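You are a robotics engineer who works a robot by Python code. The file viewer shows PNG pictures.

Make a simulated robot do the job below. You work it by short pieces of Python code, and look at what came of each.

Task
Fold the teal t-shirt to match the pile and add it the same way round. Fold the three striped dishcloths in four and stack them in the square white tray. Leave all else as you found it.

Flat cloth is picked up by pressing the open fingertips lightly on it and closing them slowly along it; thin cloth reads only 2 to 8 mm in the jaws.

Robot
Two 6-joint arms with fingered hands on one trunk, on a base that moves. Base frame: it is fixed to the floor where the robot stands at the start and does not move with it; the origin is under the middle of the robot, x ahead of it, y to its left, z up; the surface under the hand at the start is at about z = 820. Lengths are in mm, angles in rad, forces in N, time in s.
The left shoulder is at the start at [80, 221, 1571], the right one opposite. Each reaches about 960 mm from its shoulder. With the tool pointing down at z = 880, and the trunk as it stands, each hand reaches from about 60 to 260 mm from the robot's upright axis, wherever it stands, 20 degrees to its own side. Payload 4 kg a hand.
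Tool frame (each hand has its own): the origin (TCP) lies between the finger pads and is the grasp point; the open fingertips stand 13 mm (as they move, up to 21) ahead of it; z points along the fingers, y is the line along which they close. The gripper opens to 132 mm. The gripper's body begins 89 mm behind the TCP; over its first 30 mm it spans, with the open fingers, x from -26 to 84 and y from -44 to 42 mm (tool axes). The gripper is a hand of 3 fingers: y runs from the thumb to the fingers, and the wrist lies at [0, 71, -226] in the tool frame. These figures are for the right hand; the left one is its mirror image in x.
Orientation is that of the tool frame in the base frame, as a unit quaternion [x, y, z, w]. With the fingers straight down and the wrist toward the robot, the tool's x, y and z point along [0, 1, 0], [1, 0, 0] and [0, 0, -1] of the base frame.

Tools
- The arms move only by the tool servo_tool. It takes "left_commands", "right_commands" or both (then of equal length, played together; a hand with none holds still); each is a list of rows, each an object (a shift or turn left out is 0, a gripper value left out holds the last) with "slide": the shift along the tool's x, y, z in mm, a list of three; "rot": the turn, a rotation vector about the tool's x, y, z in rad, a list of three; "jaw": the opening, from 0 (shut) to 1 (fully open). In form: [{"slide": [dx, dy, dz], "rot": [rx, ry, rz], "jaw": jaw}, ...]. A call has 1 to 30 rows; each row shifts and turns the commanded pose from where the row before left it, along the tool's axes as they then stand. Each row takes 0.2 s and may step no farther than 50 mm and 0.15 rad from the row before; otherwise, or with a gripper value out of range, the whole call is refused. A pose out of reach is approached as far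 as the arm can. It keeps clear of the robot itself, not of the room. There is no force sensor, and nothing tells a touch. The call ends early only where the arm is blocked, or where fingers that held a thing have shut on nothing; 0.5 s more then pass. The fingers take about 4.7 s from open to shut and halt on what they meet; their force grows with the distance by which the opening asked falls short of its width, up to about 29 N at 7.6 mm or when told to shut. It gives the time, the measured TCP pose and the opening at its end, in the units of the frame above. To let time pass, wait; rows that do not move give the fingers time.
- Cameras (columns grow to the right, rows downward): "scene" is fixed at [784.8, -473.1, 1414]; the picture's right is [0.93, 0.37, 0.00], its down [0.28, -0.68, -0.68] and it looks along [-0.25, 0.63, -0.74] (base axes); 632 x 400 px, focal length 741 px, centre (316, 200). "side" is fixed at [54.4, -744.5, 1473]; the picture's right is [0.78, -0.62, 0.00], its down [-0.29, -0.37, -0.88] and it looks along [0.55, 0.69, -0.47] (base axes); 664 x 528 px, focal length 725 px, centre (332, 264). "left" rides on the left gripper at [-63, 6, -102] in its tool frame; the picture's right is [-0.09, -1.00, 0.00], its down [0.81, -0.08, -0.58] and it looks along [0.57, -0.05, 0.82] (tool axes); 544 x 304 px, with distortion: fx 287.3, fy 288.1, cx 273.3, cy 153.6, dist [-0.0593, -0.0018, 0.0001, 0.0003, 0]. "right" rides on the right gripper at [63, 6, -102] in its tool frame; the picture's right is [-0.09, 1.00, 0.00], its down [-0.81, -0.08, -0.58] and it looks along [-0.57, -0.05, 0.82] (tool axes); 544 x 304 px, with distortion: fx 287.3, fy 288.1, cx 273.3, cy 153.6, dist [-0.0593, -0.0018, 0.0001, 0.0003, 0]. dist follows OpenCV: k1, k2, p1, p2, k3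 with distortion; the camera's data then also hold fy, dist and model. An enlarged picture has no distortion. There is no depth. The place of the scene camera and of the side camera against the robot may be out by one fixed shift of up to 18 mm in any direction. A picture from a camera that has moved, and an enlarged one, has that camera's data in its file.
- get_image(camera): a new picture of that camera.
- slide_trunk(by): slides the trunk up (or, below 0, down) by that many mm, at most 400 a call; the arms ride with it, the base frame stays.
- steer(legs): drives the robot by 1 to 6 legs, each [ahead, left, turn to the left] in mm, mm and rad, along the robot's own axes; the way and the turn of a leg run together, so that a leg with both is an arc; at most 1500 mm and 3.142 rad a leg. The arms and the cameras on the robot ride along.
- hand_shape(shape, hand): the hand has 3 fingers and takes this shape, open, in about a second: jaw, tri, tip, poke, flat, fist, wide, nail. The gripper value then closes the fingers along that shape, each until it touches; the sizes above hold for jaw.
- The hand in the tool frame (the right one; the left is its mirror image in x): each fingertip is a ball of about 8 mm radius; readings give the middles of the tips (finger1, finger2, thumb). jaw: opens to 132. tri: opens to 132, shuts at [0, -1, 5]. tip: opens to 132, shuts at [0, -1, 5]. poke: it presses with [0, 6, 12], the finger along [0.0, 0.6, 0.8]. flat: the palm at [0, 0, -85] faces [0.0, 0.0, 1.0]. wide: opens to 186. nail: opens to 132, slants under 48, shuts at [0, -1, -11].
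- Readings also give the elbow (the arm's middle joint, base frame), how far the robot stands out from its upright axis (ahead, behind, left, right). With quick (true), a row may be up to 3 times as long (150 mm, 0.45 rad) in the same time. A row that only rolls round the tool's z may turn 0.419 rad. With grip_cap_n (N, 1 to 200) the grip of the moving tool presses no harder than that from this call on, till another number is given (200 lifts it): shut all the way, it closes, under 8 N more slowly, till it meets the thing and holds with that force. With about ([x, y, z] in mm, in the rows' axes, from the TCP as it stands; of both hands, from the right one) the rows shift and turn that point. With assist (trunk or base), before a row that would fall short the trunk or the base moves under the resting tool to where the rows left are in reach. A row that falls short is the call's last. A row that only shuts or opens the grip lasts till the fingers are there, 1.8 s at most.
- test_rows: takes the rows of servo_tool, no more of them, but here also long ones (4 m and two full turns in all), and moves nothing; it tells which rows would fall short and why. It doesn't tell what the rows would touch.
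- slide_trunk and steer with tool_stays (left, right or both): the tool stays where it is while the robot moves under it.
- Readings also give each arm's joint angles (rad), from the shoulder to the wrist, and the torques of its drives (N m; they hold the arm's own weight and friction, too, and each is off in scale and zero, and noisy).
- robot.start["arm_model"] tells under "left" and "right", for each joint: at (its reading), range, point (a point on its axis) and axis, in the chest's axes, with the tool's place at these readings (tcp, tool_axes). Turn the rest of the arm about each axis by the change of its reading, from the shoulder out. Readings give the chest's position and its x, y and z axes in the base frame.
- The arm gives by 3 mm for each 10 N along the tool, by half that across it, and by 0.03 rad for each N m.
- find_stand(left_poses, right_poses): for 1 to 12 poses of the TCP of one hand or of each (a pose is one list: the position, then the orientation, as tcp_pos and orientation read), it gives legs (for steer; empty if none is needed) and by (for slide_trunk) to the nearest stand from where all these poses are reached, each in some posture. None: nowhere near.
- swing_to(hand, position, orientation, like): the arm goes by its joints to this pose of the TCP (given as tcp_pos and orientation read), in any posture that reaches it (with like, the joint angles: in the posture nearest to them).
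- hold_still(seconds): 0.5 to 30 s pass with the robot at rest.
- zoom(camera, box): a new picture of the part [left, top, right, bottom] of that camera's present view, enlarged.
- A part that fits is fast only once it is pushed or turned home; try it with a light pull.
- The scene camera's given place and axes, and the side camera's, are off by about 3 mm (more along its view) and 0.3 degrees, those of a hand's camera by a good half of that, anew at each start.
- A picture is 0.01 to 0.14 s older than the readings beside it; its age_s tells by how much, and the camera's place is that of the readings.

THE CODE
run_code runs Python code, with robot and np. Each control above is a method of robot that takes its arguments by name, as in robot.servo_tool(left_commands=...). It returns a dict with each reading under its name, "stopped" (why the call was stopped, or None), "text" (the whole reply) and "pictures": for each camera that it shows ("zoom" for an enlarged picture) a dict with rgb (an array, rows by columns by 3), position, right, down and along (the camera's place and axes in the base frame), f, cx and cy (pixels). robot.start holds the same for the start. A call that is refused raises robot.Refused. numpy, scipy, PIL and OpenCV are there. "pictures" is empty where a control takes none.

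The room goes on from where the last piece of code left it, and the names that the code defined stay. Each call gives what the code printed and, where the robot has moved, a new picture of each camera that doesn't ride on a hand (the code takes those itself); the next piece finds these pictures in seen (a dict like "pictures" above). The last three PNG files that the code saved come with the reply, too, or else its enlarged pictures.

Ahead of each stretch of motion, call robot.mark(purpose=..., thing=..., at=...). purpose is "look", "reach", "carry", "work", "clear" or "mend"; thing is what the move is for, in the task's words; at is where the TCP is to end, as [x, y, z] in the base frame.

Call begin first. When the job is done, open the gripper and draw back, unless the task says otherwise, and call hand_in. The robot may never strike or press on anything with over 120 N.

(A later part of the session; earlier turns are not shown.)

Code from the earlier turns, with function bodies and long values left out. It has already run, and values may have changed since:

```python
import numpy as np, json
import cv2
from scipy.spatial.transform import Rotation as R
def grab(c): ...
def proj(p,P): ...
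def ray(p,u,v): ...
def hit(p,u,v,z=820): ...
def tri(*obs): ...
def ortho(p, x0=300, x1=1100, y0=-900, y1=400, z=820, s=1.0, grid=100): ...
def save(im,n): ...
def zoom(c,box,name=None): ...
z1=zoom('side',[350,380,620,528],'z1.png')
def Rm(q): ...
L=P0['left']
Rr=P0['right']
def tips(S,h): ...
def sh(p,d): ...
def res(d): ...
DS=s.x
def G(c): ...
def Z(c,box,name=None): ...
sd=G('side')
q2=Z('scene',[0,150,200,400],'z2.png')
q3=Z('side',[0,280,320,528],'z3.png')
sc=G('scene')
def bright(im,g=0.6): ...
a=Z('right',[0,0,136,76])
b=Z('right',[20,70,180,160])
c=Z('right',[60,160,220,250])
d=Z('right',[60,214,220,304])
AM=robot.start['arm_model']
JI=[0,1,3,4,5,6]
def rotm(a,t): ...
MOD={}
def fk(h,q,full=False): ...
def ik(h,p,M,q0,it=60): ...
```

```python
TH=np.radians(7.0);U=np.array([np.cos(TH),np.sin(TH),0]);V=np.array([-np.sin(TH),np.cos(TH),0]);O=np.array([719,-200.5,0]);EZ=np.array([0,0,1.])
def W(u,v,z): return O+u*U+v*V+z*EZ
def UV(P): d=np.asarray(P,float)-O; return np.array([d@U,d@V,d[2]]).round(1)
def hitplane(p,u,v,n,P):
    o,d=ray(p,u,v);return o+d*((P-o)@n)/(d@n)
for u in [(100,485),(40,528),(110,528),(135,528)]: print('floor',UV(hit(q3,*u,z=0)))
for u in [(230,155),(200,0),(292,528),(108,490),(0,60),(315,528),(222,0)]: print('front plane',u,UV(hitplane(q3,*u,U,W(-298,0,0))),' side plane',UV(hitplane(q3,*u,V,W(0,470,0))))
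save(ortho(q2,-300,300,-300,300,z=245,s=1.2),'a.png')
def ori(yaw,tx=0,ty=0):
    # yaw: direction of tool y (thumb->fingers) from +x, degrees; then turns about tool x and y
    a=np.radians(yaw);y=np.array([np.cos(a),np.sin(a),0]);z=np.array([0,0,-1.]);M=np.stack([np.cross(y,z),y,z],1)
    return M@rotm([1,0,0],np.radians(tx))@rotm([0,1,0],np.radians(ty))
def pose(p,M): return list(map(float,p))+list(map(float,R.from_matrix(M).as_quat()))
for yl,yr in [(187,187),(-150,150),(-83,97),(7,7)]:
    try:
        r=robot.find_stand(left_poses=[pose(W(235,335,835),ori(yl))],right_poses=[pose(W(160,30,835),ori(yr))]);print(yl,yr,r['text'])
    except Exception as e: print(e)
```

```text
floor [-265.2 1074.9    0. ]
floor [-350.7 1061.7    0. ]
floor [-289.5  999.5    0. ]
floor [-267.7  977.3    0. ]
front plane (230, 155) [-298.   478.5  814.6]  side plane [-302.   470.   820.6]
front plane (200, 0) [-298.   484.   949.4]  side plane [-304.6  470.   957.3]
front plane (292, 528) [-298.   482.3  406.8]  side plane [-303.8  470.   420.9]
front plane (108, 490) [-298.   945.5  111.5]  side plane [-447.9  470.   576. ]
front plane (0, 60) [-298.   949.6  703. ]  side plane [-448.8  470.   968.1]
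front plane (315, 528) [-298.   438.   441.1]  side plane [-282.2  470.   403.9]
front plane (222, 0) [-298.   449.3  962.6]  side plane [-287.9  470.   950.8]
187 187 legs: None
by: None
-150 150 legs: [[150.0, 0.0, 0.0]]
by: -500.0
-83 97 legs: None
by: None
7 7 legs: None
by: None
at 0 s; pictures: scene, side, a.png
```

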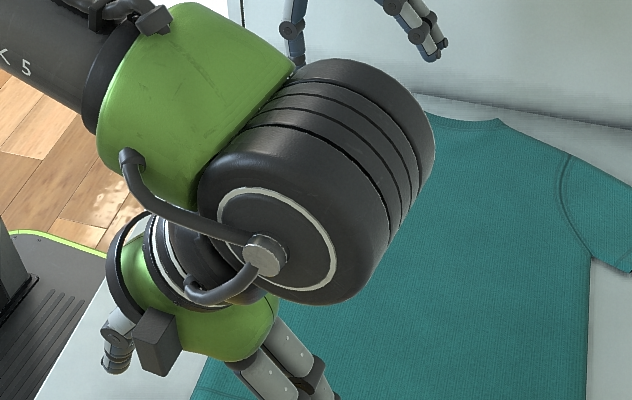

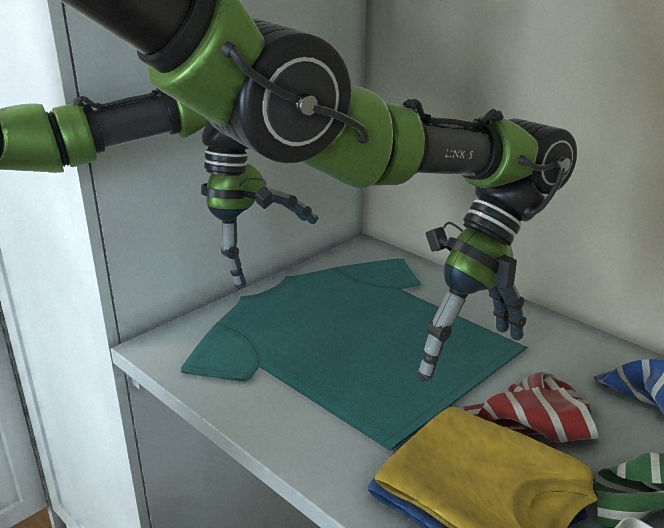

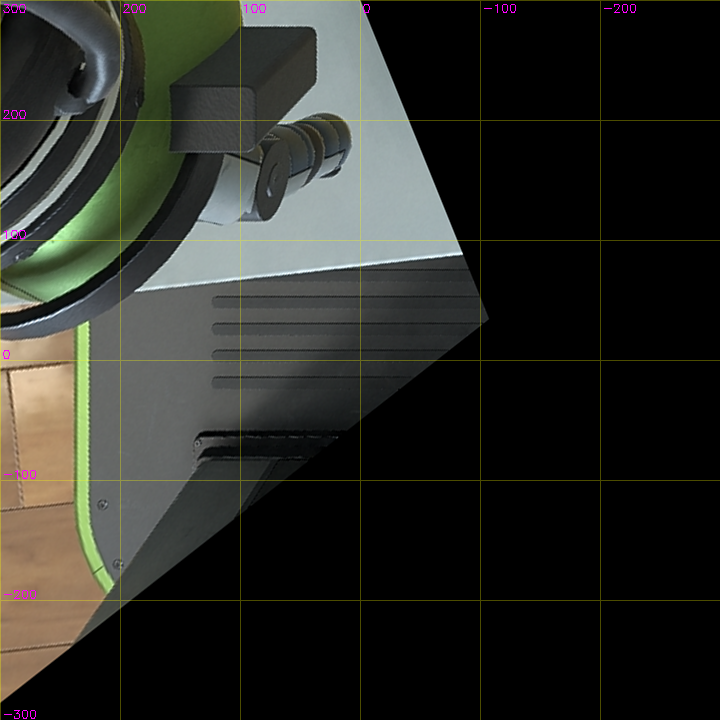

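```python
ST=dict(robot.start)
def chest(S=None):
    S=S or ST
    return np.array(S['chest position'],float),np.array(S['chest axes'],float).T
def world_fk(h,q,ch):
    c,C=ch;p,M,pts,axs=fk(h,q,True);return c+C@p,C@M,pts@C.T+c,axs@C.T
p,M,pts,axs=world_fk('right',ST['right_joint angles'],chest())
print(p,ST['right_tcp_pos'])
def along(pic,u,v,P,a):
    o,d=ray(pic,u,v);t=np.linalg.lstsq(np.stack([a,-d],1),o-P,rcond=None)[0];return t[0],np.linalg.norm(P+a*t[0]-o-d*t[1])
print('elbow cap',along(sd,305,100,pts[3],axs[3]),'plug',along(sd,308,104,pts[3],axs[3]))
print('wrist cap',along(sd,556,162,pts[5],axs[5]),'plug',along(sd,565,165,pts[5],axs[5]),along(sc,262,256,pts[5],axs[5]))
print('wrist in tool',M.T@(pts[5]-p),'axis',M.T@axs[6])
def mkchest(x,y,hd,z): 
    C=rotm([0,0,1],hd);return np.array([x,y,z])+C@np.array([7,-1.5,0]),C
def oc(yaw,tx=0,ty=0): return ori(yaw+7,tx,ty)   # yaw in the counter's frame
def clear(h,q,ch):
    p,M,pts,axs=world_fk(h,q,ch);out=1e9;who=''
    sx=1 if h=='right' else -1
    balls=[('upper',pts[1]+(pts[3]-pts[1])*t,55) for t in np.linspace(0,1,8)]+[('elbow',pts[3]+axs[3]*s,55) for s in(-22,22)]+[('fore',pts[4]+(pts[5]-pts[4])*t,42) for t in np.linspace(0,1,6)]+[('wrist',pts[5]+axs[5]*s,42) for s in(-22,22)]+[('palm',p+M@np.array([0,10,-140]),48),('cam',p+M@np.array([63*sx,6,-102]),25),('thumb',p+M@np.array([0,-45,-50]),18),('fing',p+M@np.array([0,45,-50]),25)]
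    for n,c,r in balls:
        u,v,z=UV(c)
        d=(470-v if u>-302 else (np.hypot(u+302,470-v) if v<470 else -302-u))-r
        if d<out: out,who=d,n+'/left'
        d=292-u-r
        if d<out: out,who=d,n+'/back'
        if n in('upper','elbow','fore','wrist'):
            d=(z-820 if u>-300 else np.hypot(z-820,u+300))-r
            if d<out: out,who=d,n+'/top'
    return round(out),who
def solve(h,p,M,ch,q0):
    c,C=ch;return ik(h,C.T@(p-c),C.T@M,q0)
def margin(h,q):
    rg=MOD[h]['rg'];return round(min(min(q[i]-rg[i,0],rg[i,1]-q[i]) for i in JI),2)
def chk(h,p,M,ch,q0):
    q,e=solve(h,p,M,ch,q0);return q.round(2).tolist(),round(e),margin(h,q),clear(h,q,ch)
qL=[-0.3,0.4,0,1.2,0.2,-1.0,-2.0];qR=[0,0.4,0,1.2,0.2,-1.0,2.0]
for by,zz in [(0,1450),(-45,1450),(-45,1340)]:
    ch=mkchest(0,by,0,zz);print(by,zz)
    for u,v in [(-240,325),(-390,325),(-90,325),(90,325),(-215,325)]: print('  L',u,v,chk('left',W(u,v,837),oc(-150),ch,qL))
    for u,v in [(-150,30),(-300,30),(-170,30),(10,30)]: print('  R',u,v,chk('right',W(u,v,837),oc(-150),ch,qR))
```

```text
[ 618.44815518 -278.24842894  983.60101206] [621.5, -278.4, 981.5]
elbow cap (np.float64(53.86301007942254), np.float64(4.238845758152)) plug (np.float64(59.5711541687065), np.float64(2.394941702650171))
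wrist cap (np.float64(36.24202138018348), np.float64(2.2435031233909397)) plug (np.float64(48.43187161300583), np.float64(1.7681011656218466)) (np.float64(45.32713085377071), np.float64(5.7720540519122245))
wrist in tool [ 2.45363017e-02  7.06841307e+01 -2.25565722e+02] axis [-4.65504786e-05 -6.42802711e-01  7.66045263e-01]
0 1450
  L -240 325 ([-0.51, -0.1, 0.0, 1.74, -0.64, -1.37, -1.94], 0, np.float64(0.63), (68, 'cam/left'))
  L -390 325 ([-0.89, -0.37, 0.0, 1.98, -0.7, -1.58, -1.62], 0, np.float64(0.43), (114, 'thumb/left'))
  L -90 325 ([-0.32, 0.26, 0.0, 1.32, -0.6, -1.21, -2.06], 0, np.float64(0.8), (57, 'fore/left'))
  L 90 325 ([-0.2, 0.74, 0.0, 0.57, -0.63, -0.87, -2.0], 28, np.float64(0.54), (-11, 'elbow/left'))
  L -215 325 ([-0.47, -0.04, 0.0, 1.69, -0.63, -1.35, -1.98], 0, np.float64(0.66), (68, 'cam/left'))
  R -150 30 ([0.02, 0.12, 0.0, 1.5, 0.47, -1.09, 2.37], 0, np.float64(0.63), (191, 'wrist/top'))
  R -300 30 ([0.1, -0.27, 0.0, 1.9, 0.5, -1.13, 2.3], 0, np.float64(0.66), (199, 'wrist/top'))
  R -170 30 ([0.03, 0.07, 0.0, 1.56, 0.47, -1.1, 2.37], 0, np.float64(0.64), (191, 'wrist/top'))
  R 10 30 ([-0.02, 0.67, 0.0, 0.66, 0.55, -0.81, 2.24], 0, np.float64(0.62), (190, 'wrist/top'))
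-45 1450
  L -240 325 ([-0.39, -0.15, 0.0, 1.79, -0.61, -1.3, -2.04], 0, np.float64(0.71), (68, 'cam/left'))
  L -390 325 ([-0.75, -0.46, 0.0, 2.04, -0.69, -1.47, -1.71], 0, np.float64(0.53), (114, 'thumb/left'))
  L -90 325 ([-0.23, 0.22, 0.0, 1.36, -0.57, -1.17, -2.15], 0, np.float64(0.84), (68, 'cam/left'))
  L 90 325 ([-0.13, 0.81, 0.0, 0.43, -0.61, -0.8, -2.05], 27, np.float64(0.4), (19, 'elbow/left'))
  L -215 325 ([-0.36, -0.09, 0.0, 1.74, -0.6, -1.28, -2.07], 0, np.float64(0.72), (68, 'cam/left'))
  R -150 30 ([-0.08, 0.13, 0.0, 1.49, 0.41, -1.04, 2.48], 0, np.float64(0.53), (192, 'wrist/top'))
  R -300 30 ([-0.06, -0.27, 0.0, 1.91, 0.42, -1.06, 2.46], 0, np.float64(0.54), (200, 'wrist/top'))
  R -170 30 ([-0.08, 0.07, 0.0, 1.56, 0.41, -1.05, 2.48], 0, np.float64(0.52), (192, 'wrist/top'))
  R 10 30 ([-0.09, 0.69, 0.0, 0.63, 0.51, -0.76, 2.32], 0, np.float64(0.59), (190, 'wrist/top'))
-45 1340
  L -240 325 ([-0.39, -0.11, 0.0, 2.08, -0.59, -1.57, -2.23], 0, np.float64(0.44), (68, 'cam/left'))
  L -390 325 ([-0.75, -0.44, 0.0, 2.35, -0.69, -1.72, -1.92], 0, np.float64(0.22), (114, 'thumb/left'))
  L -90 325 ([-0.23, 0.24, 0.0, 1.66, -0.52, -1.43, -2.32], 0, np.float64(0.57), (68, 'cam/left'))
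  L 90 325 ([-0.13, 0.79, 0.0, 0.76, -0.54, -1.08, -2.22], 0, np.float64(0.73), (18, 'elbow/left'))
  L -215 325 ([-0.36, -0.05, 0.0, 2.02, -0.57, -1.55, -2.25], 0, np.float64(0.46), (68, 'cam/left'))
  R -150 30 ([-0.08, 0.15, 0.0, 1.78, 0.36, -1.33, 2.6], 0, np.float64(0.4), (154, 'fore/top'))
  R -300 30 ([-0.06, -0.24, 0.0, 2.2, 0.37, -1.37, 2.59], 0, np.float64(0.37), (201, 'wrist/top'))
  R -170 30 ([-0.08, 0.1, 0.0, 1.84, 0.36, -1.35, 2.61], 0, np.float64(0.4), (159, 'fore/top'))
  R 10 30 ([-0.09, 0.6, 0.0, 1.1, 0.39, -1.12, 2.52], 0, np.float64(0.48), (169, 'fore/top'))
at 0 s; pictures: none, as the robot has not moved
```

```python
from scipy.interpolate import PchipInterpolator, CubicSpline
from scipy.spatial.transform import Slerp
CMD={h:[np.array(ST[h+'_tcp_pos'],float),Rm(ST[h+'_orientation']),1.0] for h in('left','right')}
LOG=[]
def upd(r):
    global ST
    ST={**ST,**{k:v for k,v in r.items() if k not in('pictures',)}};LOG.append(ST)
    if r.get('stopped'): print('STOPPED:',r['stopped'])
    return r
def meas(h): return np.array(ST[h+'_tcp_pos'],float),Rm(ST[h+'_orientation'])
def sync(h):
    p,M=meas(h);CMD[h][0]=p;CMD[h][1]=M
def yawof(M): return np.degrees(np.arctan2(M[:,1]@V,M[:,1]@U))
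def rep(hs=('left','right')):
    for h in hs:
        p,M=meas(h)
        print(h,'uvz',UV(p),'err',(p-CMD[h][0]).round(1),'ang',round(float(np.linalg.norm(R.from_matrix(M@CMD[h][1].T).as_rotvec())),3),'w',ST[h+'_width'],'tipz',tips(ST,h)[:,2].round(1),'q',ST[h+'_joint angles'],'clr',clear(h,ST[h+'_joint angles'],chest()))
    print('t',ST['clock'],'chest',ST['chest position'])
def curve(h,keys,ts=None):
    # keys: (p,M,jaw); None keeps the last
    P=[CMD[h][0]];Ms=[CMD[h][1]];J=[CMD[h][2]]
    for p,M,j in keys:
        P.append(P[-1] if p is None else np.array(p,float));Ms.append(Ms[-1] if M is None else M);J.append(J[-1] if j is None else j)
    P=np.array(P)
    if ts is None:
        d=[max(np.linalg.norm(P[i+1]-P[i]),250*np.linalg.norm(R.from_matrix(Ms[i].T@Ms[i+1]).as_rotvec()),1e-3) for i in range(len(keys))]
        ts=np.concatenate([[0],np.cumsum(d)]);ts=ts/ts[-1]
    else: ts=np.array([0]+list(ts),float)
    Q=np.stack([(P-O)@U,(P-O)@V,P[:,2]],1)
    f=PchipInterpolator(ts,Q);sl=Slerp(ts,R.from_matrix(np.array(Ms)))
    def fn(t):
        t=min(max(t,0),1);i=min(max(int(np.searchsorted(ts,t-1e-9)),1),len(J)-1)
        return W(*f(t)),sl(t).as_matrix(),J[i]
    return fn
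def ease(t,a=0.15):
    vm=1/(1-a)
    return vm*t*t/(2*a) if t<a else (1-vm*(1-t)**2/(2*a) if t>1-a else vm*(t-a/2))
def sample(fns,vmax=40,wmax=0.145,nmin=1,a=0.15):
    n=nmin
    while True:
        out={h:[f(ease((i+1)/n,a)) for i in range(n)] for h,f in fns.items()};ok=True
        for h,L_ in out.items():
            pp,MM=CMD[h][0],CMD[h][1]
            for p,M,j in L_:
                if np.linalg.norm(p-pp)>vmax or np.linalg.norm(R.from_matrix(MM.T@M).as_rotvec())>wmax: ok=False;break
                pp,MM=p,M
        if ok: return out
        n+=1
def rows_of(h,L_):
    pp,MM=CMD[h][0],CMD[h][1];rows=[]
    for p,M,j in L_:
        rows.append(dict(slide=[float(x) for x in MM.T@(p-pp)],rot=[float(x) for x in R.from_matrix(MM.T@M).as_rotvec()],jaw=float(j)));pp,MM=p,M
    return rows
def armballs(h,q,ch):
    p,M,pts,axs=world_fk(h,q,ch);sx=1 if h=='right' else -1
    return [(pts[1]+(pts[3]-pts[1])*t,55) for t in np.linspace(0.3,1,5)]+[(pts[3],72)]+[(pts[4]+(pts[5]-pts[4])*t,40) for t in np.linspace(0,1,6)]+[(pts[5],55),(pts[6],40),(p+M@np.array([0,5,-135]),45),(p+M@np.array([63*sx,6,-102]),23),(p+M@np.array([0,-35,-55]),16),(p+M@np.array([0,35,-55]),26),(p,22)]
def simulate(out,ch=None,q0=None,verbose=True):
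    ch=ch or chest();q={h:np.array((q0 or {}).get(h,ST[h+'_joint angles']),float) for h in('left','right')}
    n=len(next(iter(out.values())));info={h:[0,9,(999,''),0] for h in out};sep=999
    for i in range(n):
        for h in out:
            p,M,j=out[h][i];qq,e=solve(h,p,M,ch,q[h]);I=info[h]
            I[0]=max(I[0],round(e));I[1]=min(I[1],float(margin(h,qq)));I[2]=min(I[2],clear(h,qq,ch));I[3]=max(I[3],round(float(np.abs(qq-q[h]).max()),2));q[h]=qq
        A=armballs('left',q['left'],ch);B=armballs('right',q['right'],ch)
        sep=min(sep,min(np.linalg.norm(a-b)-r-s for a,r in A for b,s in B))
    if verbose: print('rows',n,'[ikerr,jmargin,clear,dq]',info,'sep',round(sep),{h:q[h].round(2).tolist() for h in out})
    return info,sep,q
def play(out,**kw):
    n=len(next(iter(out.values())));k=int(np.ceil(n/30));sz=int(np.ceil(n/k))
    for i in range(0,n,sz):
        args={h+'_commands':rows_of(h,L_[i:i+sz]) for h,L_ in out.items()}
        r=upd(robot.servo_tool(**args,**kw))
        for h,L_ in out.items(): CMD[h]=list(L_[i:i+sz][-1])
        if r.get('stopped'):
            print(r['text'][:600])
            for h in out: sync(h)
            return False
    return True
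def plan(left=None,right=None,ts=None,**kw):
    return sample({h:curve(h,k,ts) for h,k in(('left',left),('right',right)) if k},**kw)
def safe(out,minclr=10,minsep=10):
    info,sep,q=simulate(out)
    return all(I[0]<=6 and I[2][0]>=minclr for I in info.values()) and sep>=minsep
def go(left=None,right=None,ts=None,minclr=10,minsep=10,**kw):
    out=plan(left,right,ts,**kw)
    if not safe(out,minclr,minsep): raise RuntimeError('not safe, nothing moved')
    return play(out)
def mark(pu,th,p): robot.mark(purpose=pu,thing=th,at=[round(float(x)) for x in p])
out=plan(left=[(W(-190,315,965),oc(-90),0.6)],right=[(W(-135,10,970),oc(-90),0.6)])
ok=safe(out);print(ok)
print(robot.test_rows(**{h+'_commands':rows_of(h,out[h]) for h in out})['text'])
if ok:
    mark('reach','teal t-shirt',W(-135,10,970));play(out);rep();print(ST['left_fingertips'],ST['right_fingertips'])
    L1=G('left');R1=G('right')
    save(cv2.resize(L1['rgb'],None,fx=2,fy=2,interpolation=cv2.INTER_CUBIC),'a.png');save(cv2.resize(R1['rgb'],None,fx=2,fy=2,interpolation=cv2.INTER_CUBIC),'b.png')
```

```text
rows 13 [ikerr,jmargin,clear,dq] {'left': [7, 0.0, (30, 'fore/left'), 0.13], 'right': [8, 0.0, (282, 'wrist/back'), 0.14]} sep 160 {'left': [-0.45, 0.23, 0.0, 1.38, -0.62, -1.96, -1.14], 'right': [0.11, 0.38, 0.0, 1.18, 0.68, -1.71, 1.39]}
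False
left hand would fall short: row 6, 8 (row 6: joint 5 at its end (1 is at the shoulder); short by 5.0 mm and 0.07 rad; another posture of the arm reaches the last pose; with assist the robot looks for a place from which the rows are in reach)
right hand would fall short: row 3, 5, 7 (row 3: joint 5 at its end (1 is at the shoulder); short by 8.0 mm and 0.14 rad; another posture of the arm reaches the last pose; with assist the robot looks for a place from which the rows are in reach)
left fingertips at the last pose, as now bent (base frame): [[488.0, 14.0, 961.0], [512.0, 17.0, 961.0], [482.0, 164.0, 962.0]]
right fingertips at the last pose, as now bent (base frame): [[602.0, -278.0, 966.0], [579.0, -281.0, 966.0], [572.0, -132.0, 967.0]]
at 0 s; pictures: scene, side
```

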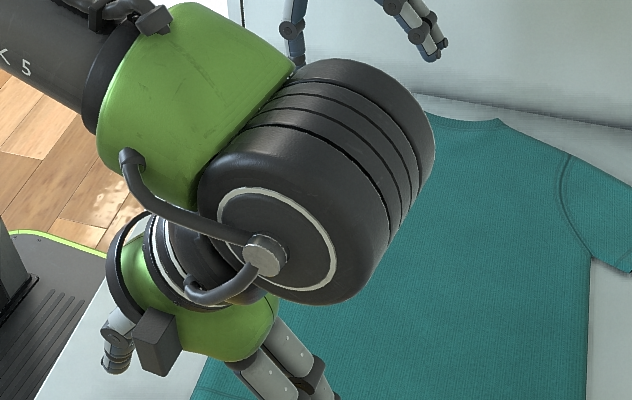

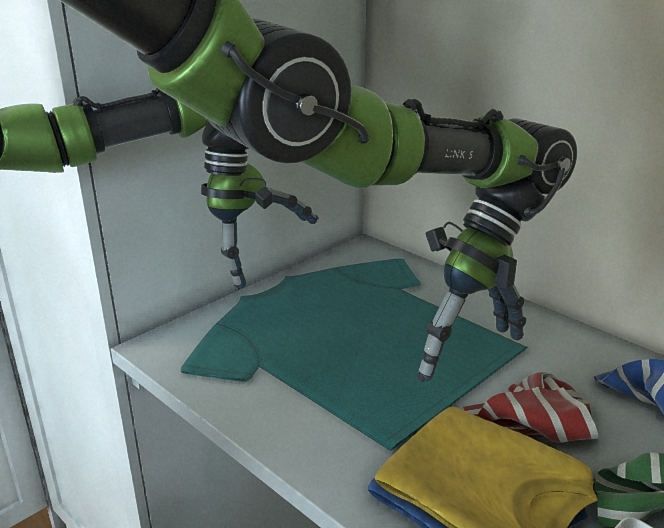

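```python
def jcurve(h,p,M,jaw=None,seed=None,bump=0):
    ch=chest();qa=np.array(ST[h+'_joint angles'],float)
    qb,e=solve(h,np.array(p,float),M,ch,qa if seed is None else seed)
    if e>2: print('jcurve: goal out of reach',h,e)
    pa,Ma,_,_=world_fk(h,qa,ch);dp=CMD[h][0]-pa;dr=R.from_matrix(CMD[h][1]@Ma.T).as_rotvec()
    pb,Mb,_,_=world_fk(h,qb,ch);dpb=p-pb;drb=R.from_matrix(M@Mb.T).as_rotvec()
    j=CMD[h][2] if jaw is None else jaw
    def fn(t):
        pp,MM,_,_=world_fk(h,qa+(qb-qa)*t,ch)
        return pp+dp*(1-t)+dpb*t+EZ*bump*4*t*(1-t),R.from_rotvec(dr*(1-t)+drb*t).as_matrix()@MM,j
    return fn
out=sample({'left':jcurve('left',W(-195,315,955),oc(-105),0.6,qL),'right':jcurve('right',W(-135,10,970),oc(-95),0.6,qR)})
for h in out: print([UV(p).round().tolist() for p,M,j in out[h][::2]])
ok=safe(out);print(ok)
t=robot.test_rows(**{h+'_commands':rows_of(h,out[h]) for h in out})['text'];print(t)
if ok and 'short' not in t:
    mark('reach','teal t-shirt',W(-135,10,970));play(out);rep();print(ST['left_fingertips'],ST['right_fingertips'])
    L1=G('left');R1=G('right')
    save(cv2.resize(L1['rgb'],None,fx=2,fy=2,interpolation=cv2.INTER_CUBIC),'a.png');save(cv2.resize(R1['rgb'],None,fx=2,fy=2,interpolation=cv2.INTER_CUBIC),'b.png')
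```

```text
[[-94.0, 303.0, 984.0], [-101.0, 295.0, 979.0], [-114.0, 288.0, 972.0], [-130.0, 284.0, 965.0], [-149.0, 286.0, 959.0], [-168.0, 294.0, 955.0], [-187.0, 307.0, 954.0], [-195.0, 315.0, 955.0]]
[[-105.0, -65.0, 980.0], [-97.0, -63.0, 971.0], [-94.0, -59.0, 964.0], [-96.0, -52.0, 960.0], [-103.0, -40.0, 959.0], [-114.0, -23.0, 961.0], [-128.0, -2.0, 966.0], [-135.0, 10.0, 970.0]]
rows 15 [ikerr,jmargin,clear,dq] {'left': [0, 0.15, (30, 'fore/left'), 0.12], 'right': [0, 0.03, (282, 'wrist/back'), 0.12]} sep 165 {'left': [-0.47, 0.18, 0.0, 1.42, -0.67, -1.81, -1.33], 'right': [0.11, 0.36, 0.0, 1.21, 0.69, -1.67, 1.46]}
True
every row is in reach
left fingertips at the last pose, as now bent (base frame): [[464.0, 17.0, 951.0], [488.0, 14.0, 951.0], [496.0, 163.0, 952.0]]
right fingertips at the last pose, as now bent (base frame): [[597.0, -280.0, 967.0], [573.0, -281.0, 967.0], [579.0, -132.0, 968.0]]
left uvz [-196.5  315.   956.1] err [-1.5 -0.2  1.1] ang 0.003 w 79.9 tipz [951.  951.2 952.1] q [-0.475, 0.162, 0.0, 1.449, -0.677, -1.812, -1.335] clr (92, 'thumb/left')
right uvz [-137.3   10.3  971.7] err [-2.3  0.   1.7] ang 0.006 w 78.8 tipz [966.7 966.2 967.7] q [0.112, 0.342, 0.0, 1.25, 0.693, -1.679, 1.463] clr (324, 'wrist/top')
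t 4.5 chest [3.8, -0.8, 1570.8]
[[-11.9, 48.5, 5.1], [12.9, 48.9, 4.9], [0.6, -49.4, 4.0]] [[11.6, 46.6, 5.1], [-12.5, 46.9, 5.6], [-0.4, -47.2, 3.9]]
at 5 s; pictures: scene, side, a.png, b.png
```

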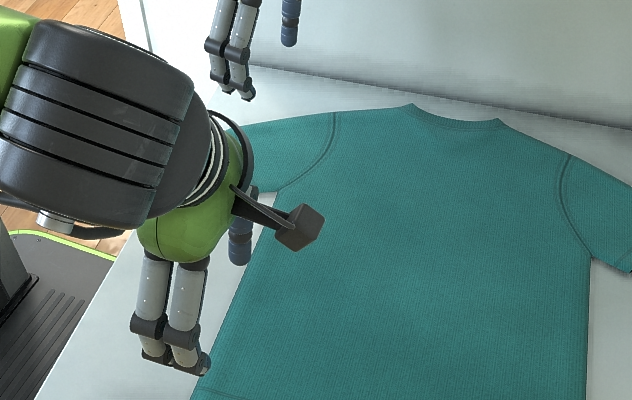

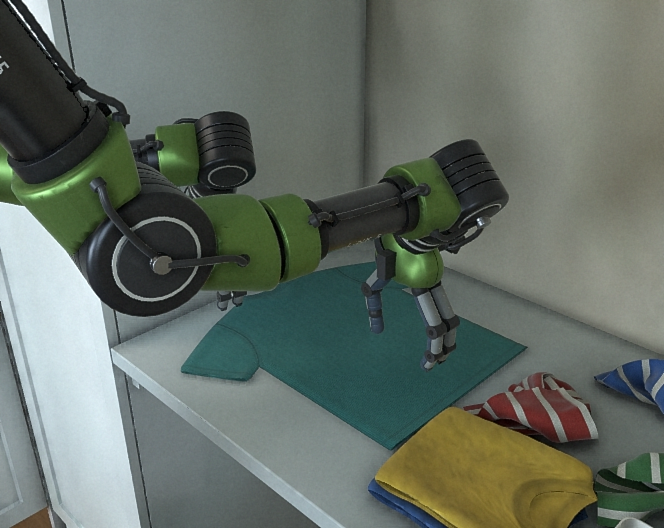

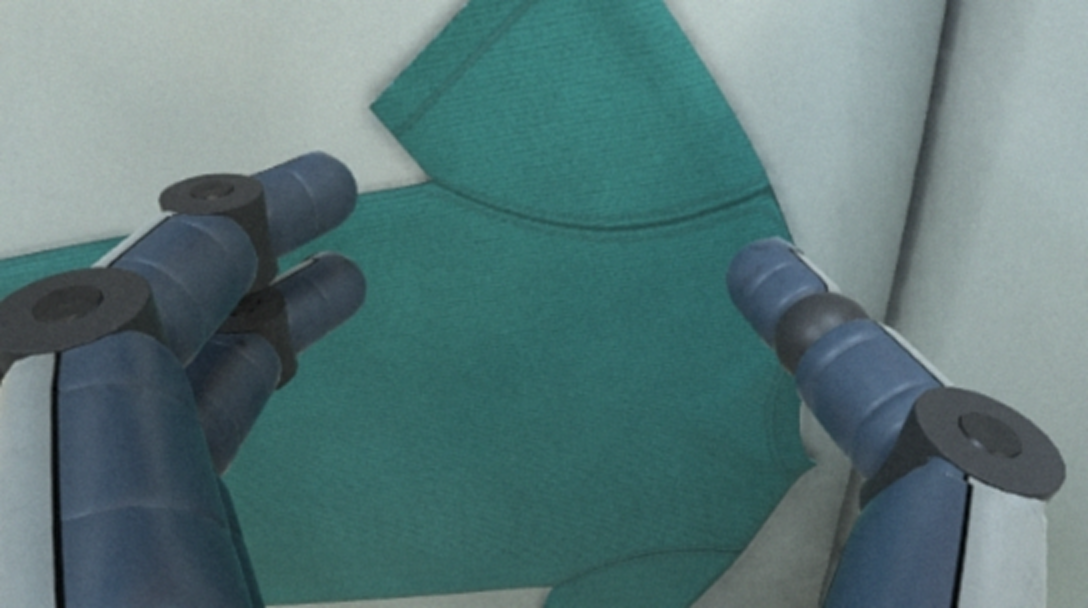

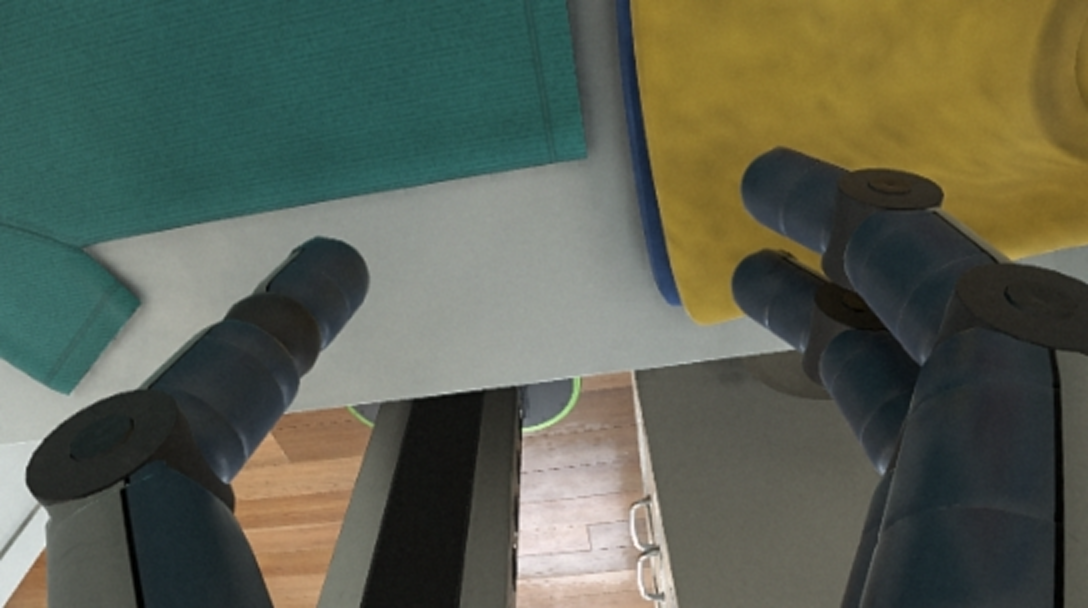

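```python
c1=Z('right',[260,170,460,304],'a.png')
for z in (0,300,500,600,700,800):
    print(z,'R1',[UV(hit(R1,u/2,v/2,z)).round().tolist()[:2] for u,v in[(637,372),(673,606),(631,520),(639,570),(832,398)]],'R0',[UV(hit(Rr,u,v,z)).round().tolist()[:2] for u,v in[(0,56),(53,38.5),(62,125)]])
print('base',[hit(R1,u/2,v/2,245).round().tolist() for u,v in[(580,380),(560,420),(525,431),(350,408)]])
def om(p,u0=-320,u1=300,v0=-300,v1=500,z=821,s=1.5,grid=50):
    us=np.arange(u1,u0,-1/s);vs=np.arange(v1,v0,-1/s);A,B=np.meshgrid(us,vs,indexing='ij')
    P=O+A[...,None]*U+B[...,None]*V+z*EZ
    uv=np.nan_to_num(proj(p,P),nan=-10).astype(np.float32)
    im=cv2.remap(np.ascontiguousarray(p['rgb']),uv[...,0],uv[...,1],cv2.INTER_CUBIC)
    if grid:
        ov=im.copy();ur=range(int(np.ceil(u0/grid))*grid,int(u1)+1,grid);vr=range(int(np.ceil(v0/grid))*grid,int(v1)+1,grid)
        for x in ur: r=int(round((u1-x)*s));cv2.line(ov,(0,r),(im.shape[1],r),(255,255,0),1)
        for y in vr: c=int(round((v1-y)*s));cv2.line(ov,(c,0),(c,im.shape[0]),(255,255,0),1)
        im=cv2.addWeighted(im,0.75,ov,0.25,0)
        for x in ur: cv2.putText(im,str(x),(2,int(round((u1-x)*s))-2),0,0.4,(255,0,255),1)
        for y in vr: cv2.putText(im,str(y),(int(round((v1-y)*s))+2,12),0,0.4,(255,0,255),1)
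    return im
sd=G('side');sc=G('scene')
print('hem corner',tri((R1,586/2-.25,158/2-.25),(sd,391,449)),UV(hit(R1,586/2-.25,158/2-.25,821)))
print('sleeve in',tri((R1,141/2-.25,304/2-.25),(L1,370/2-.25,107/2-.25),(L,1063/2-.25,14/2-.25)),'sleeve out',UV(hit(R1,68/2-.25,394/2-.25,821)),UV(hit(sd,181,371,821)))
print('pit',tri((R1,82/2-.25,246/2-.25),(L1,431/2-.25,181/2-.25),(L,940/2-.25,55/2-.25)))
save(om(sc),'b.png')
```

```text
0 R1 [[-1046.0, -59.0], [-2217.0, -100.0], [-1654.0, 9.0], [-1946.0, 6.0], [-1227.0, -556.0]] R0 [[-1215.0, -55.0], [-952.0, -56.0], [-1145.0, -394.0]]
300 R1 [[-775.0, -42.0], [-1619.0, -72.0], [-1213.0, 6.0], [-1424.0, 4.0], [-905.0, -401.0]] R0 [[-904.0, -41.0], [-714.0, -42.0], [-854.0, -286.0]]
500 R1 [[-594.0, -32.0], [-1220.0, -54.0], [-919.0, 4.0], [-1075.0, 3.0], [-691.0, -298.0]] R0 [[-697.0, -31.0], [-555.0, -32.0], [-659.0, -214.0]]
600 R1 [[-504.0, -26.0], [-1021.0, -44.0], [-772.0, 4.0], [-901.0, 2.0], [-584.0, -246.0]] R0 [[-593.0, -27.0], [-476.0, -27.0], [-562.0, -178.0]]
700 R1 [[-413.0, -21.0], [-821.0, -35.0], [-625.0, 3.0], [-727.0, 2.0], [-476.0, -194.0]] R0 [[-490.0, -22.0], [-397.0, -22.0], [-465.0, -142.0]]
800 R1 [[-323.0, -15.0], [-622.0, -26.0], [-478.0, 2.0], [-553.0, 1.0], [-369.0, -142.0]] R0 [[-386.0, -17.0], [-317.0, -18.0], [-368.0, -106.0]]
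base [[-109.0, -237.0, 245.0], [-216.0, -194.0, 245.0], [-245.0, -120.0, 245.0], [-162.0, 230.0, 245.0]]
hem corner (array([ 551.4, -223. ,  824.1]), [0.0, 0.0]) [-170.3   -1.9  821. ]
sleeve in (array([484.9,  18.1, 825.9]), [0.7, 0.7, 0.6]) sleeve out [-262.4  341.4  821. ] [-259.4  339.2  821. ]
pit (array([518.5,  37.4, 822.5]), [1.9, 0.6, 1.4])
at 5 s; pictures: a.png, b.png
```

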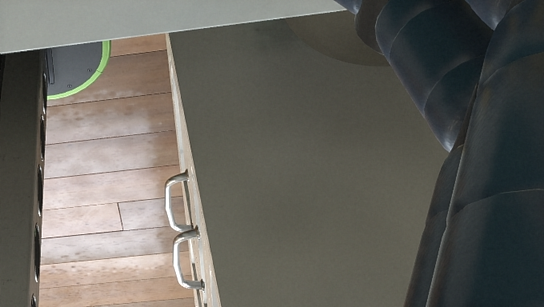

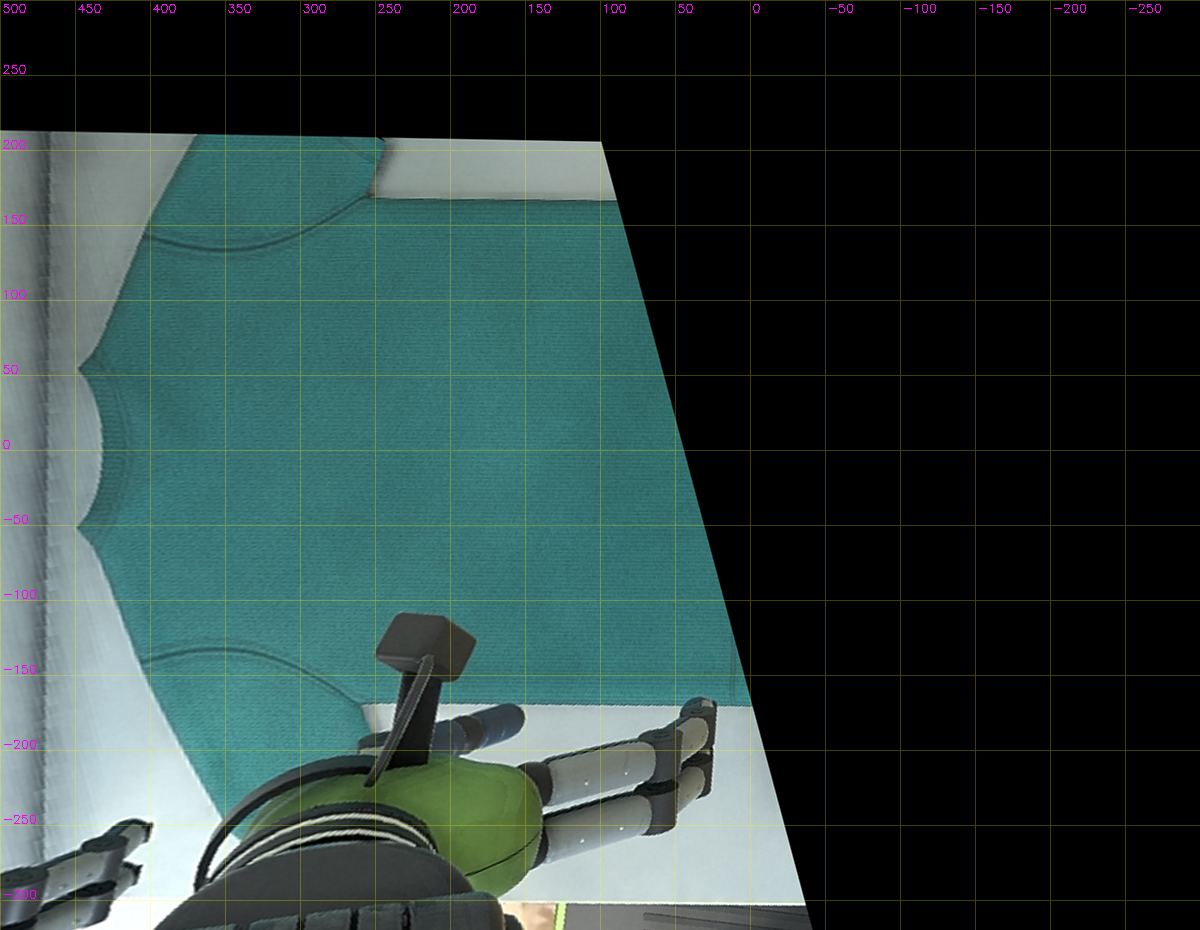

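```python
for by in (0,-25):
  for zz in (1420,1360,1300):
    ch=mkchest(-2,by,0,zz);print(by,zz)
    for u,v in [(85,322),(60,322)]:
        print('  ',u,v,[(yw,)+chk('left',W(u,v,835),oc(yw),ch,qL)[1:] for yw in(-105,-120,-150)])
```

```text
0 1420
   85 322 [(-105, 59, np.float64(0.0), (20, 'elbow/left')), (-120, 45, np.float64(0.0), (19, 'elbow/left')), (-150, 19, np.float64(0.0), (10, 'elbow/left'))]
   60 322 [(-105, 42, np.float64(0.08), (21, 'elbow/left')), (-120, 26, np.float64(0.03), (22, 'elbow/left')), (-150, 0, np.float64(0.43), (0, 'elbow/left'))]
0 1360
   85 322 [(-105, 37, np.float64(0.11), (21, 'elbow/left')), (-120, 21, np.float64(0.06), (22, 'elbow/left')), (-150, 0, np.float64(0.55), (-1, 'elbow/left'))]
   60 322 [(-105, 14, np.float64(0.37), (18, 'elbow/left')), (-120, 0, np.float64(0.39), (16, 'elbow/left')), (-150, 0, np.float64(0.8), (-6, 'elbow/left'))]
0 1300
   85 322 [(-105, 13, np.float64(0.36), (19, 'elbow/left')), (-120, 0, np.float64(0.41), (17, 'elbow/left')), (-150, 0, np.float64(0.79), (-4, 'elbow/left'))]
   60 322 [(-105, 0, np.float64(0.41), (18, 'elbow/left')), (-120, 0, np.float64(0.5), (10, 'elbow/left')), (-150, 0, np.float64(0.72), (-6, 'elbow/left'))]
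-25 1420
   85 322 [(-105, 55, np.float64(0.0), (33, 'elbow/left')), (-120, 40, np.float64(0.0), (32, 'elbow/left')), (-150, 12, np.float64(0.0), (22, 'elbow/left'))]
   60 322 [(-105, 37, np.float64(0.1), (34, 'elbow/left')), (-120, 22, np.float64(0.04), (34, 'elbow/left')), (-150, 0, np.float64(0.51), (11, 'elbow/left'))]
-25 1360
   85 322 [(-105, 32, np.float64(0.13), (33, 'elbow/left')), (-120, 15, np.float64(0.1), (33, 'elbow/left')), (-150, 0, np.float64(0.62), (10, 'elbow/left'))]
   60 322 [(-105, 7, np.float64(0.29), (33, 'elbow/left')), (-120, 0, np.float64(0.5), (26, 'elbow/left')), (-150, 0, np.float64(0.82), (8, 'elbow/left'))]
-25 1300
   85 322 [(-105, 7, np.float64(0.29), (34, 'elbow/left')), (-120, 0, np.float64(0.51), (27, 'elbow/left')), (-150, 0, np.float64(0.75), (8, 'elbow/left'))]
   60 322 [(-105, 0, np.float64(0.41), (29, 'elbow/left')), (-120, 0, np.float64(0.51), (22, 'elbow/left')), (-150, 0, np.float64(0.72), (8, 'elbow/left'))]
at 5 s; pictures: none, as the robot has not moved
```

```python
def trunk(by,stay=None):
    c0=np.array(ST['chest position']);r=upd(robot.slide_trunk(by=by,**({'tool_stays':stay} if stay else {})))
    for h in CMD:
        if not(stay=='both' or stay==h): CMD[h][0]=CMD[h][0]+EZ*by
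    return r
def pics(*cs,f=2):
    o=[]
    for c,n in zip(cs,'abc'):
        p=G(c);o.append(p);save(cv2.resize(p['rgb'],None,fx=f,fy=f,interpolation=cv2.INTER_CUBIC),n+'.png')
    return o
J=lambda w:w/132
gL=W(-231,329,0);gR=W(-150,27,0)
out=plan(left=[(gL+EZ*955,oc(-150),J(36))],right=[(gR+EZ*955,oc(-168),J(36))],nmin=9)
assert safe(out)
mark('reach','teal t-shirt',gR+EZ*845);play(out);rep()
trunk(-110);rep();print(ST['left_fingertips'],ST['right_fingertips'])
L2,R2=pics('left','right')
```

```text
rows 11 [ikerr,jmargin,clear,dq] {'left': [0, 0.22, (64, 'cam/left'), 0.07], 'right': [0, 0.25, (312, 'wrist/top'), 0.17]} sep 166 {'left': [-0.49, -0.07, 0.0, 1.71, -0.64, -1.35, -1.96], 'right': [-0.01, 0.11, 0.0, 1.51, 0.25, -0.96, 2.75]}
left uvz [-232.   329.6  956.1] err [-1.   0.5  1.1] ang 0.004 w 35.6 tipz [950.8 950.6 952. ] q [-0.489, -0.08, 0.0, 1.728, -0.639, -1.36, -1.963] clr (63, 'cam/left')
right uvz [-152.    27.7  956.7] err [-2.   0.5  1.7] ang 0.004 w 36.5 tipz [951.4 951.5 952.1] q [-0.014, 0.091, 0.0, 1.539, 0.25, -0.967, 2.754] clr (316, 'wrist/top')
t 7.3 chest [3.0, -0.4, 1570.8]
left uvz [-232.5  329.5  847. ] err [-1.5  0.3  2. ] ang 0.002 w 35.6 tipz [841.6 841.5 842.9] q [-0.49, -0.082, 0.0, 1.731, -0.639, -1.361, -1.962] clr (63, 'cam/left')
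right uvz [-152.1   27.8  847.6] err [-2.2  0.6  2.6] ang 0.004 w 36.5 tipz [842.3 842.4 843. ] q [-0.014, 0.089, 0.0, 1.543, 0.25, -0.97, 2.754] clr (207, 'wrist/top')
t 9.1 chest [2.9, -0.3, 1460.9]
[[-12.7, 24.7, 5.4], [12.0, 25.1, 5.5], [-0.7, -27.1, 4.1]] [[12.1, 24.9, 5.2], [-12.4, 24.6, 5.1], [0.4, -26.5, 4.7]]
at 9 s; pictures: scene, side, a.png, b.png
```

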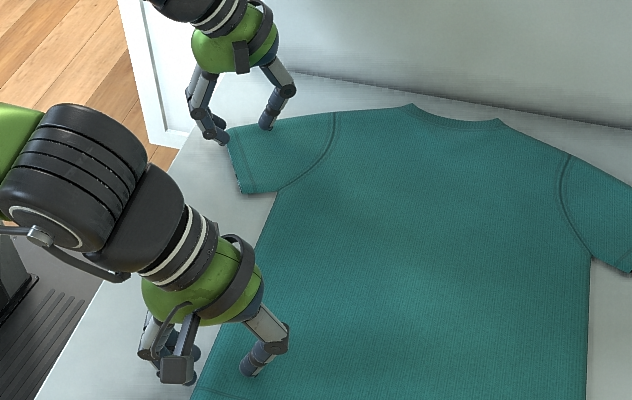

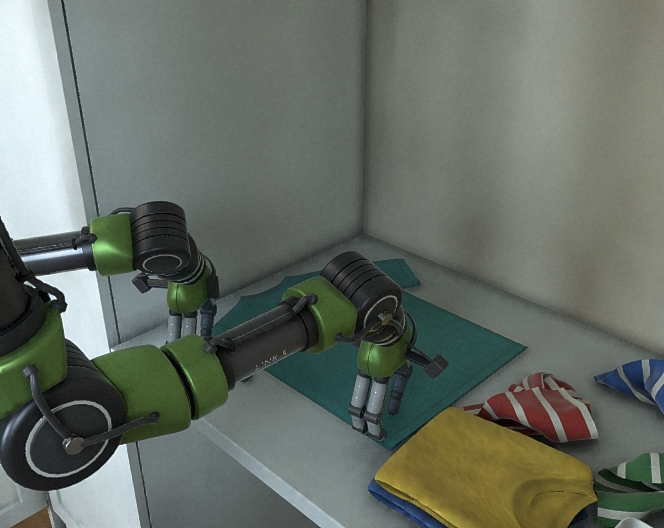

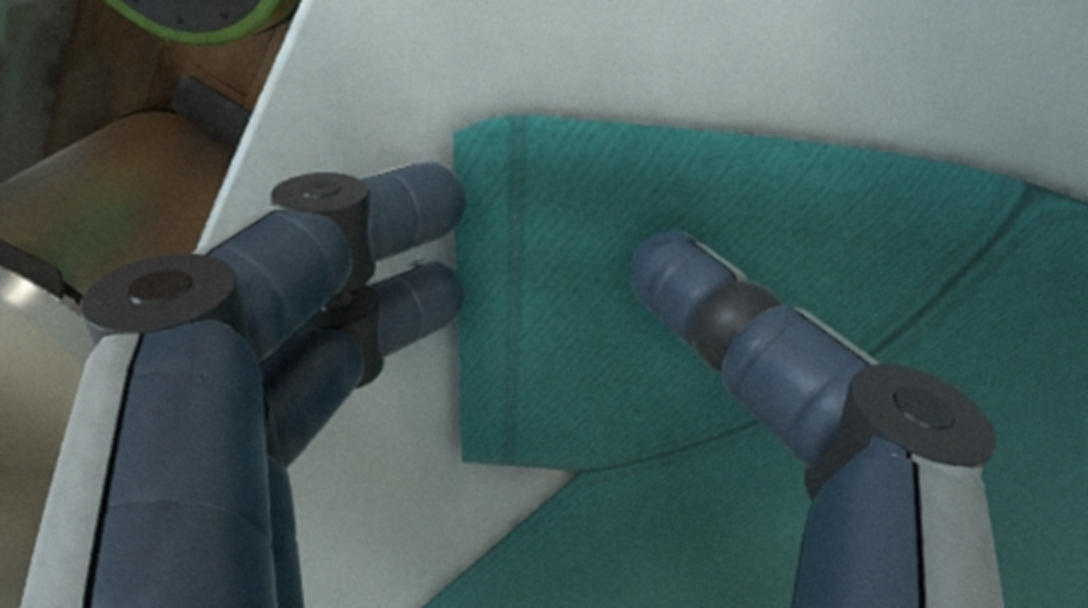

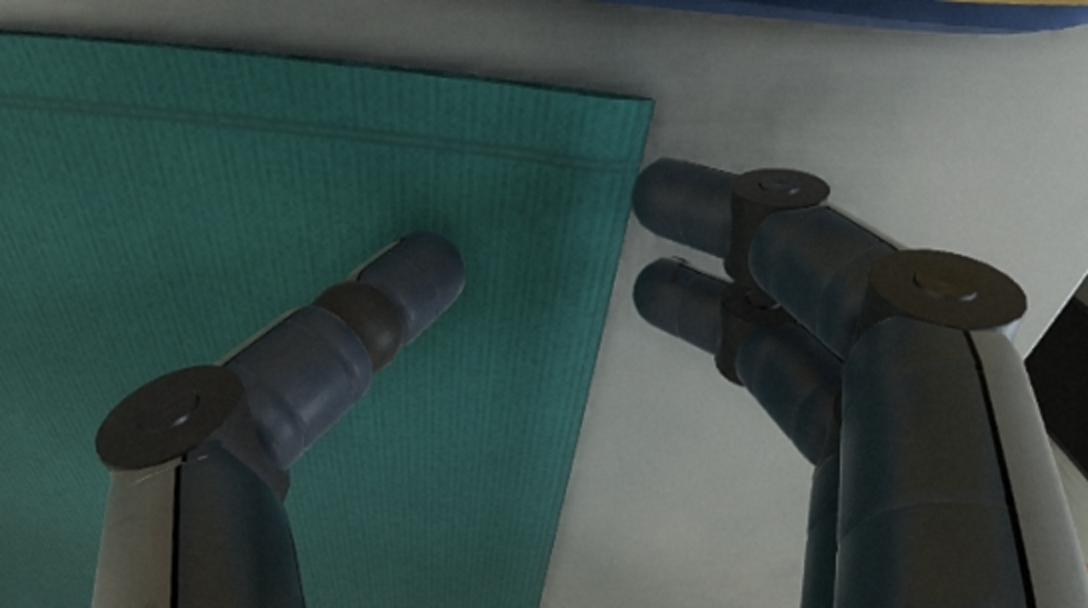

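```python
h2=lambda u,v:(u/2-.25,v/2-.25)
print(tri((R1,*h2(586,158)),(R2,*h2(654,99))),tri((L1,*h2(370,107)),(L2,*h2(462,461))),tri((L1,*h2(431,181)),(L2,*h2(580,472))))
def down(hs,dz,n=2,d=None):
    out={h:[(CMD[h][0]+((d or {}).get(h,0)-EZ*(dz[h] if isinstance(dz,dict) else dz))*(i+1)/n,CMD[h][1],CMD[h][2]) for i in range(n)] for h in hs}
    return play(out)
def touch(hs=('left','right')):
    for h in hs:
        p,M=meas(h);print(h,'cmdz',round(CMD[h][0][2],1),'z',p[2],'err',(p-CMD[h][0]).round(1),'tips',ST[h+'_fingertips'],'w',ST[h+'_width'],'tq',ST[h+'_joint torques'])
touch()
mark('reach','teal t-shirt',gR+EZ*833)
down(['left','right'],11,3,d={'right':2*U});touch()
```

```text
(array([ 547.8, -223.3,  815. ]), [0.2, 0.2]) (array([484.4,  17.9, 824.8]), [0.1, 0.1]) (array([518.9,  37. , 821.7]), [0.5, 0.5])
left cmdz 845.0 z 847.0 err [-1.5  0.3  2. ] tips [[-12.7, 24.7, 5.4], [12.0, 25.1, 5.5], [-0.7, -27.1, 4.1]] w 35.6 tq [-1.32, 6.97, -0.73, 7.27, -0.56, 0.23, 0.06]
right cmdz 845.0 z 847.6 err [-2.2  0.6  2.6] tips [[12.1, 24.9, 5.2], [-12.4, 24.6, 5.1], [0.4, -26.5, 4.7]] w 36.5 tq [1.0, 11.49, -1.71, 5.8, 0.46, 0.29, -0.1]
left cmdz 834.0 z 836.0 err [-1.3  0.6  2. ] tips [[-12.7, 24.7, 5.4], [12.0, 25.1, 5.5], [-0.7, -27.1, 4.1]] w 35.6 tq [-1.42, 6.61, -0.87, 6.75, -0.61, 0.16, 0.05]
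right cmdz 834.0 z 835.7 err [-1.8  0.9  1.7] tips [[12.1, 24.9, 5.2], [-12.4, 24.6, 5.1], [0.4, -26.5, 4.7]] w 36.5 tq [1.07, 12.76, -1.34, 5.61, 0.49, 0.39, -0.16]
at 10 s; pictures: scene, side
```

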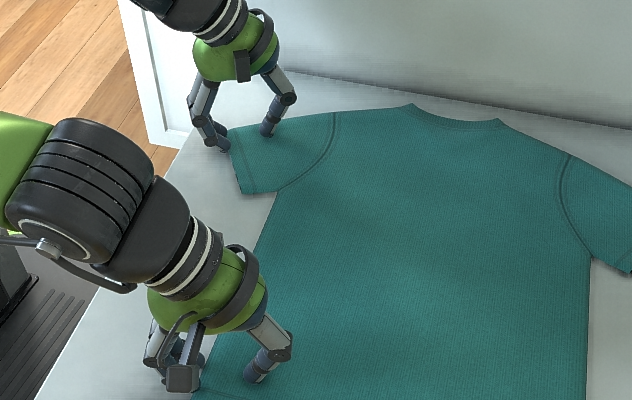

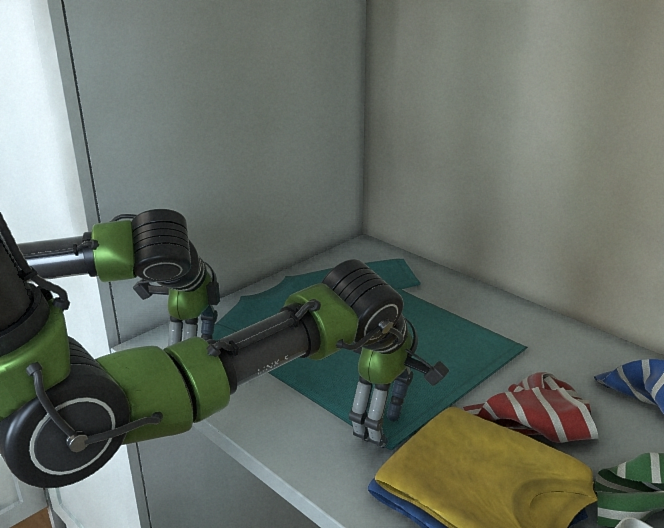

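```python
base={h:(ST[h+'_joint torques'][3],meas(h)[0][2]-CMD[h][0][2]) for h in CMD}
act=['left','right']
for k in range(4):
    down(act,2.5,1);touch(act)
    act=[h for h in act if base[h][0]-ST[h+'_joint torques'][3]<1.3 and meas(h)[0][2]-CMD[h][0][2]-base[h][1]<1.2]
    if not act: break
L3,R3=pics('left','right')
```

```text
left cmdz 831.5 z 835.6 err [-1.1  0.3  4.1] tips [[-11.7, 26.1, 4.5], [12.0, 25.1, 5.5], [-0.7, -27.1, 4.1]] w 35.1 tq [-1.59, 5.35, -0.77, 4.93, 0.08, 0.12, 0.18]
right cmdz 831.5 z 835.3 err [-1.7  1.1  3.8] tips [[12.1, 24.9, 5.2], [-12.4, 24.6, 5.1], [0.4, -26.5, 4.7]] w 34.7 tq [-0.33, 10.1, -1.57, 3.06, 0.44, -0.13, -0.08]
at 11 s; pictures: scene, side, a.png, b.png
```

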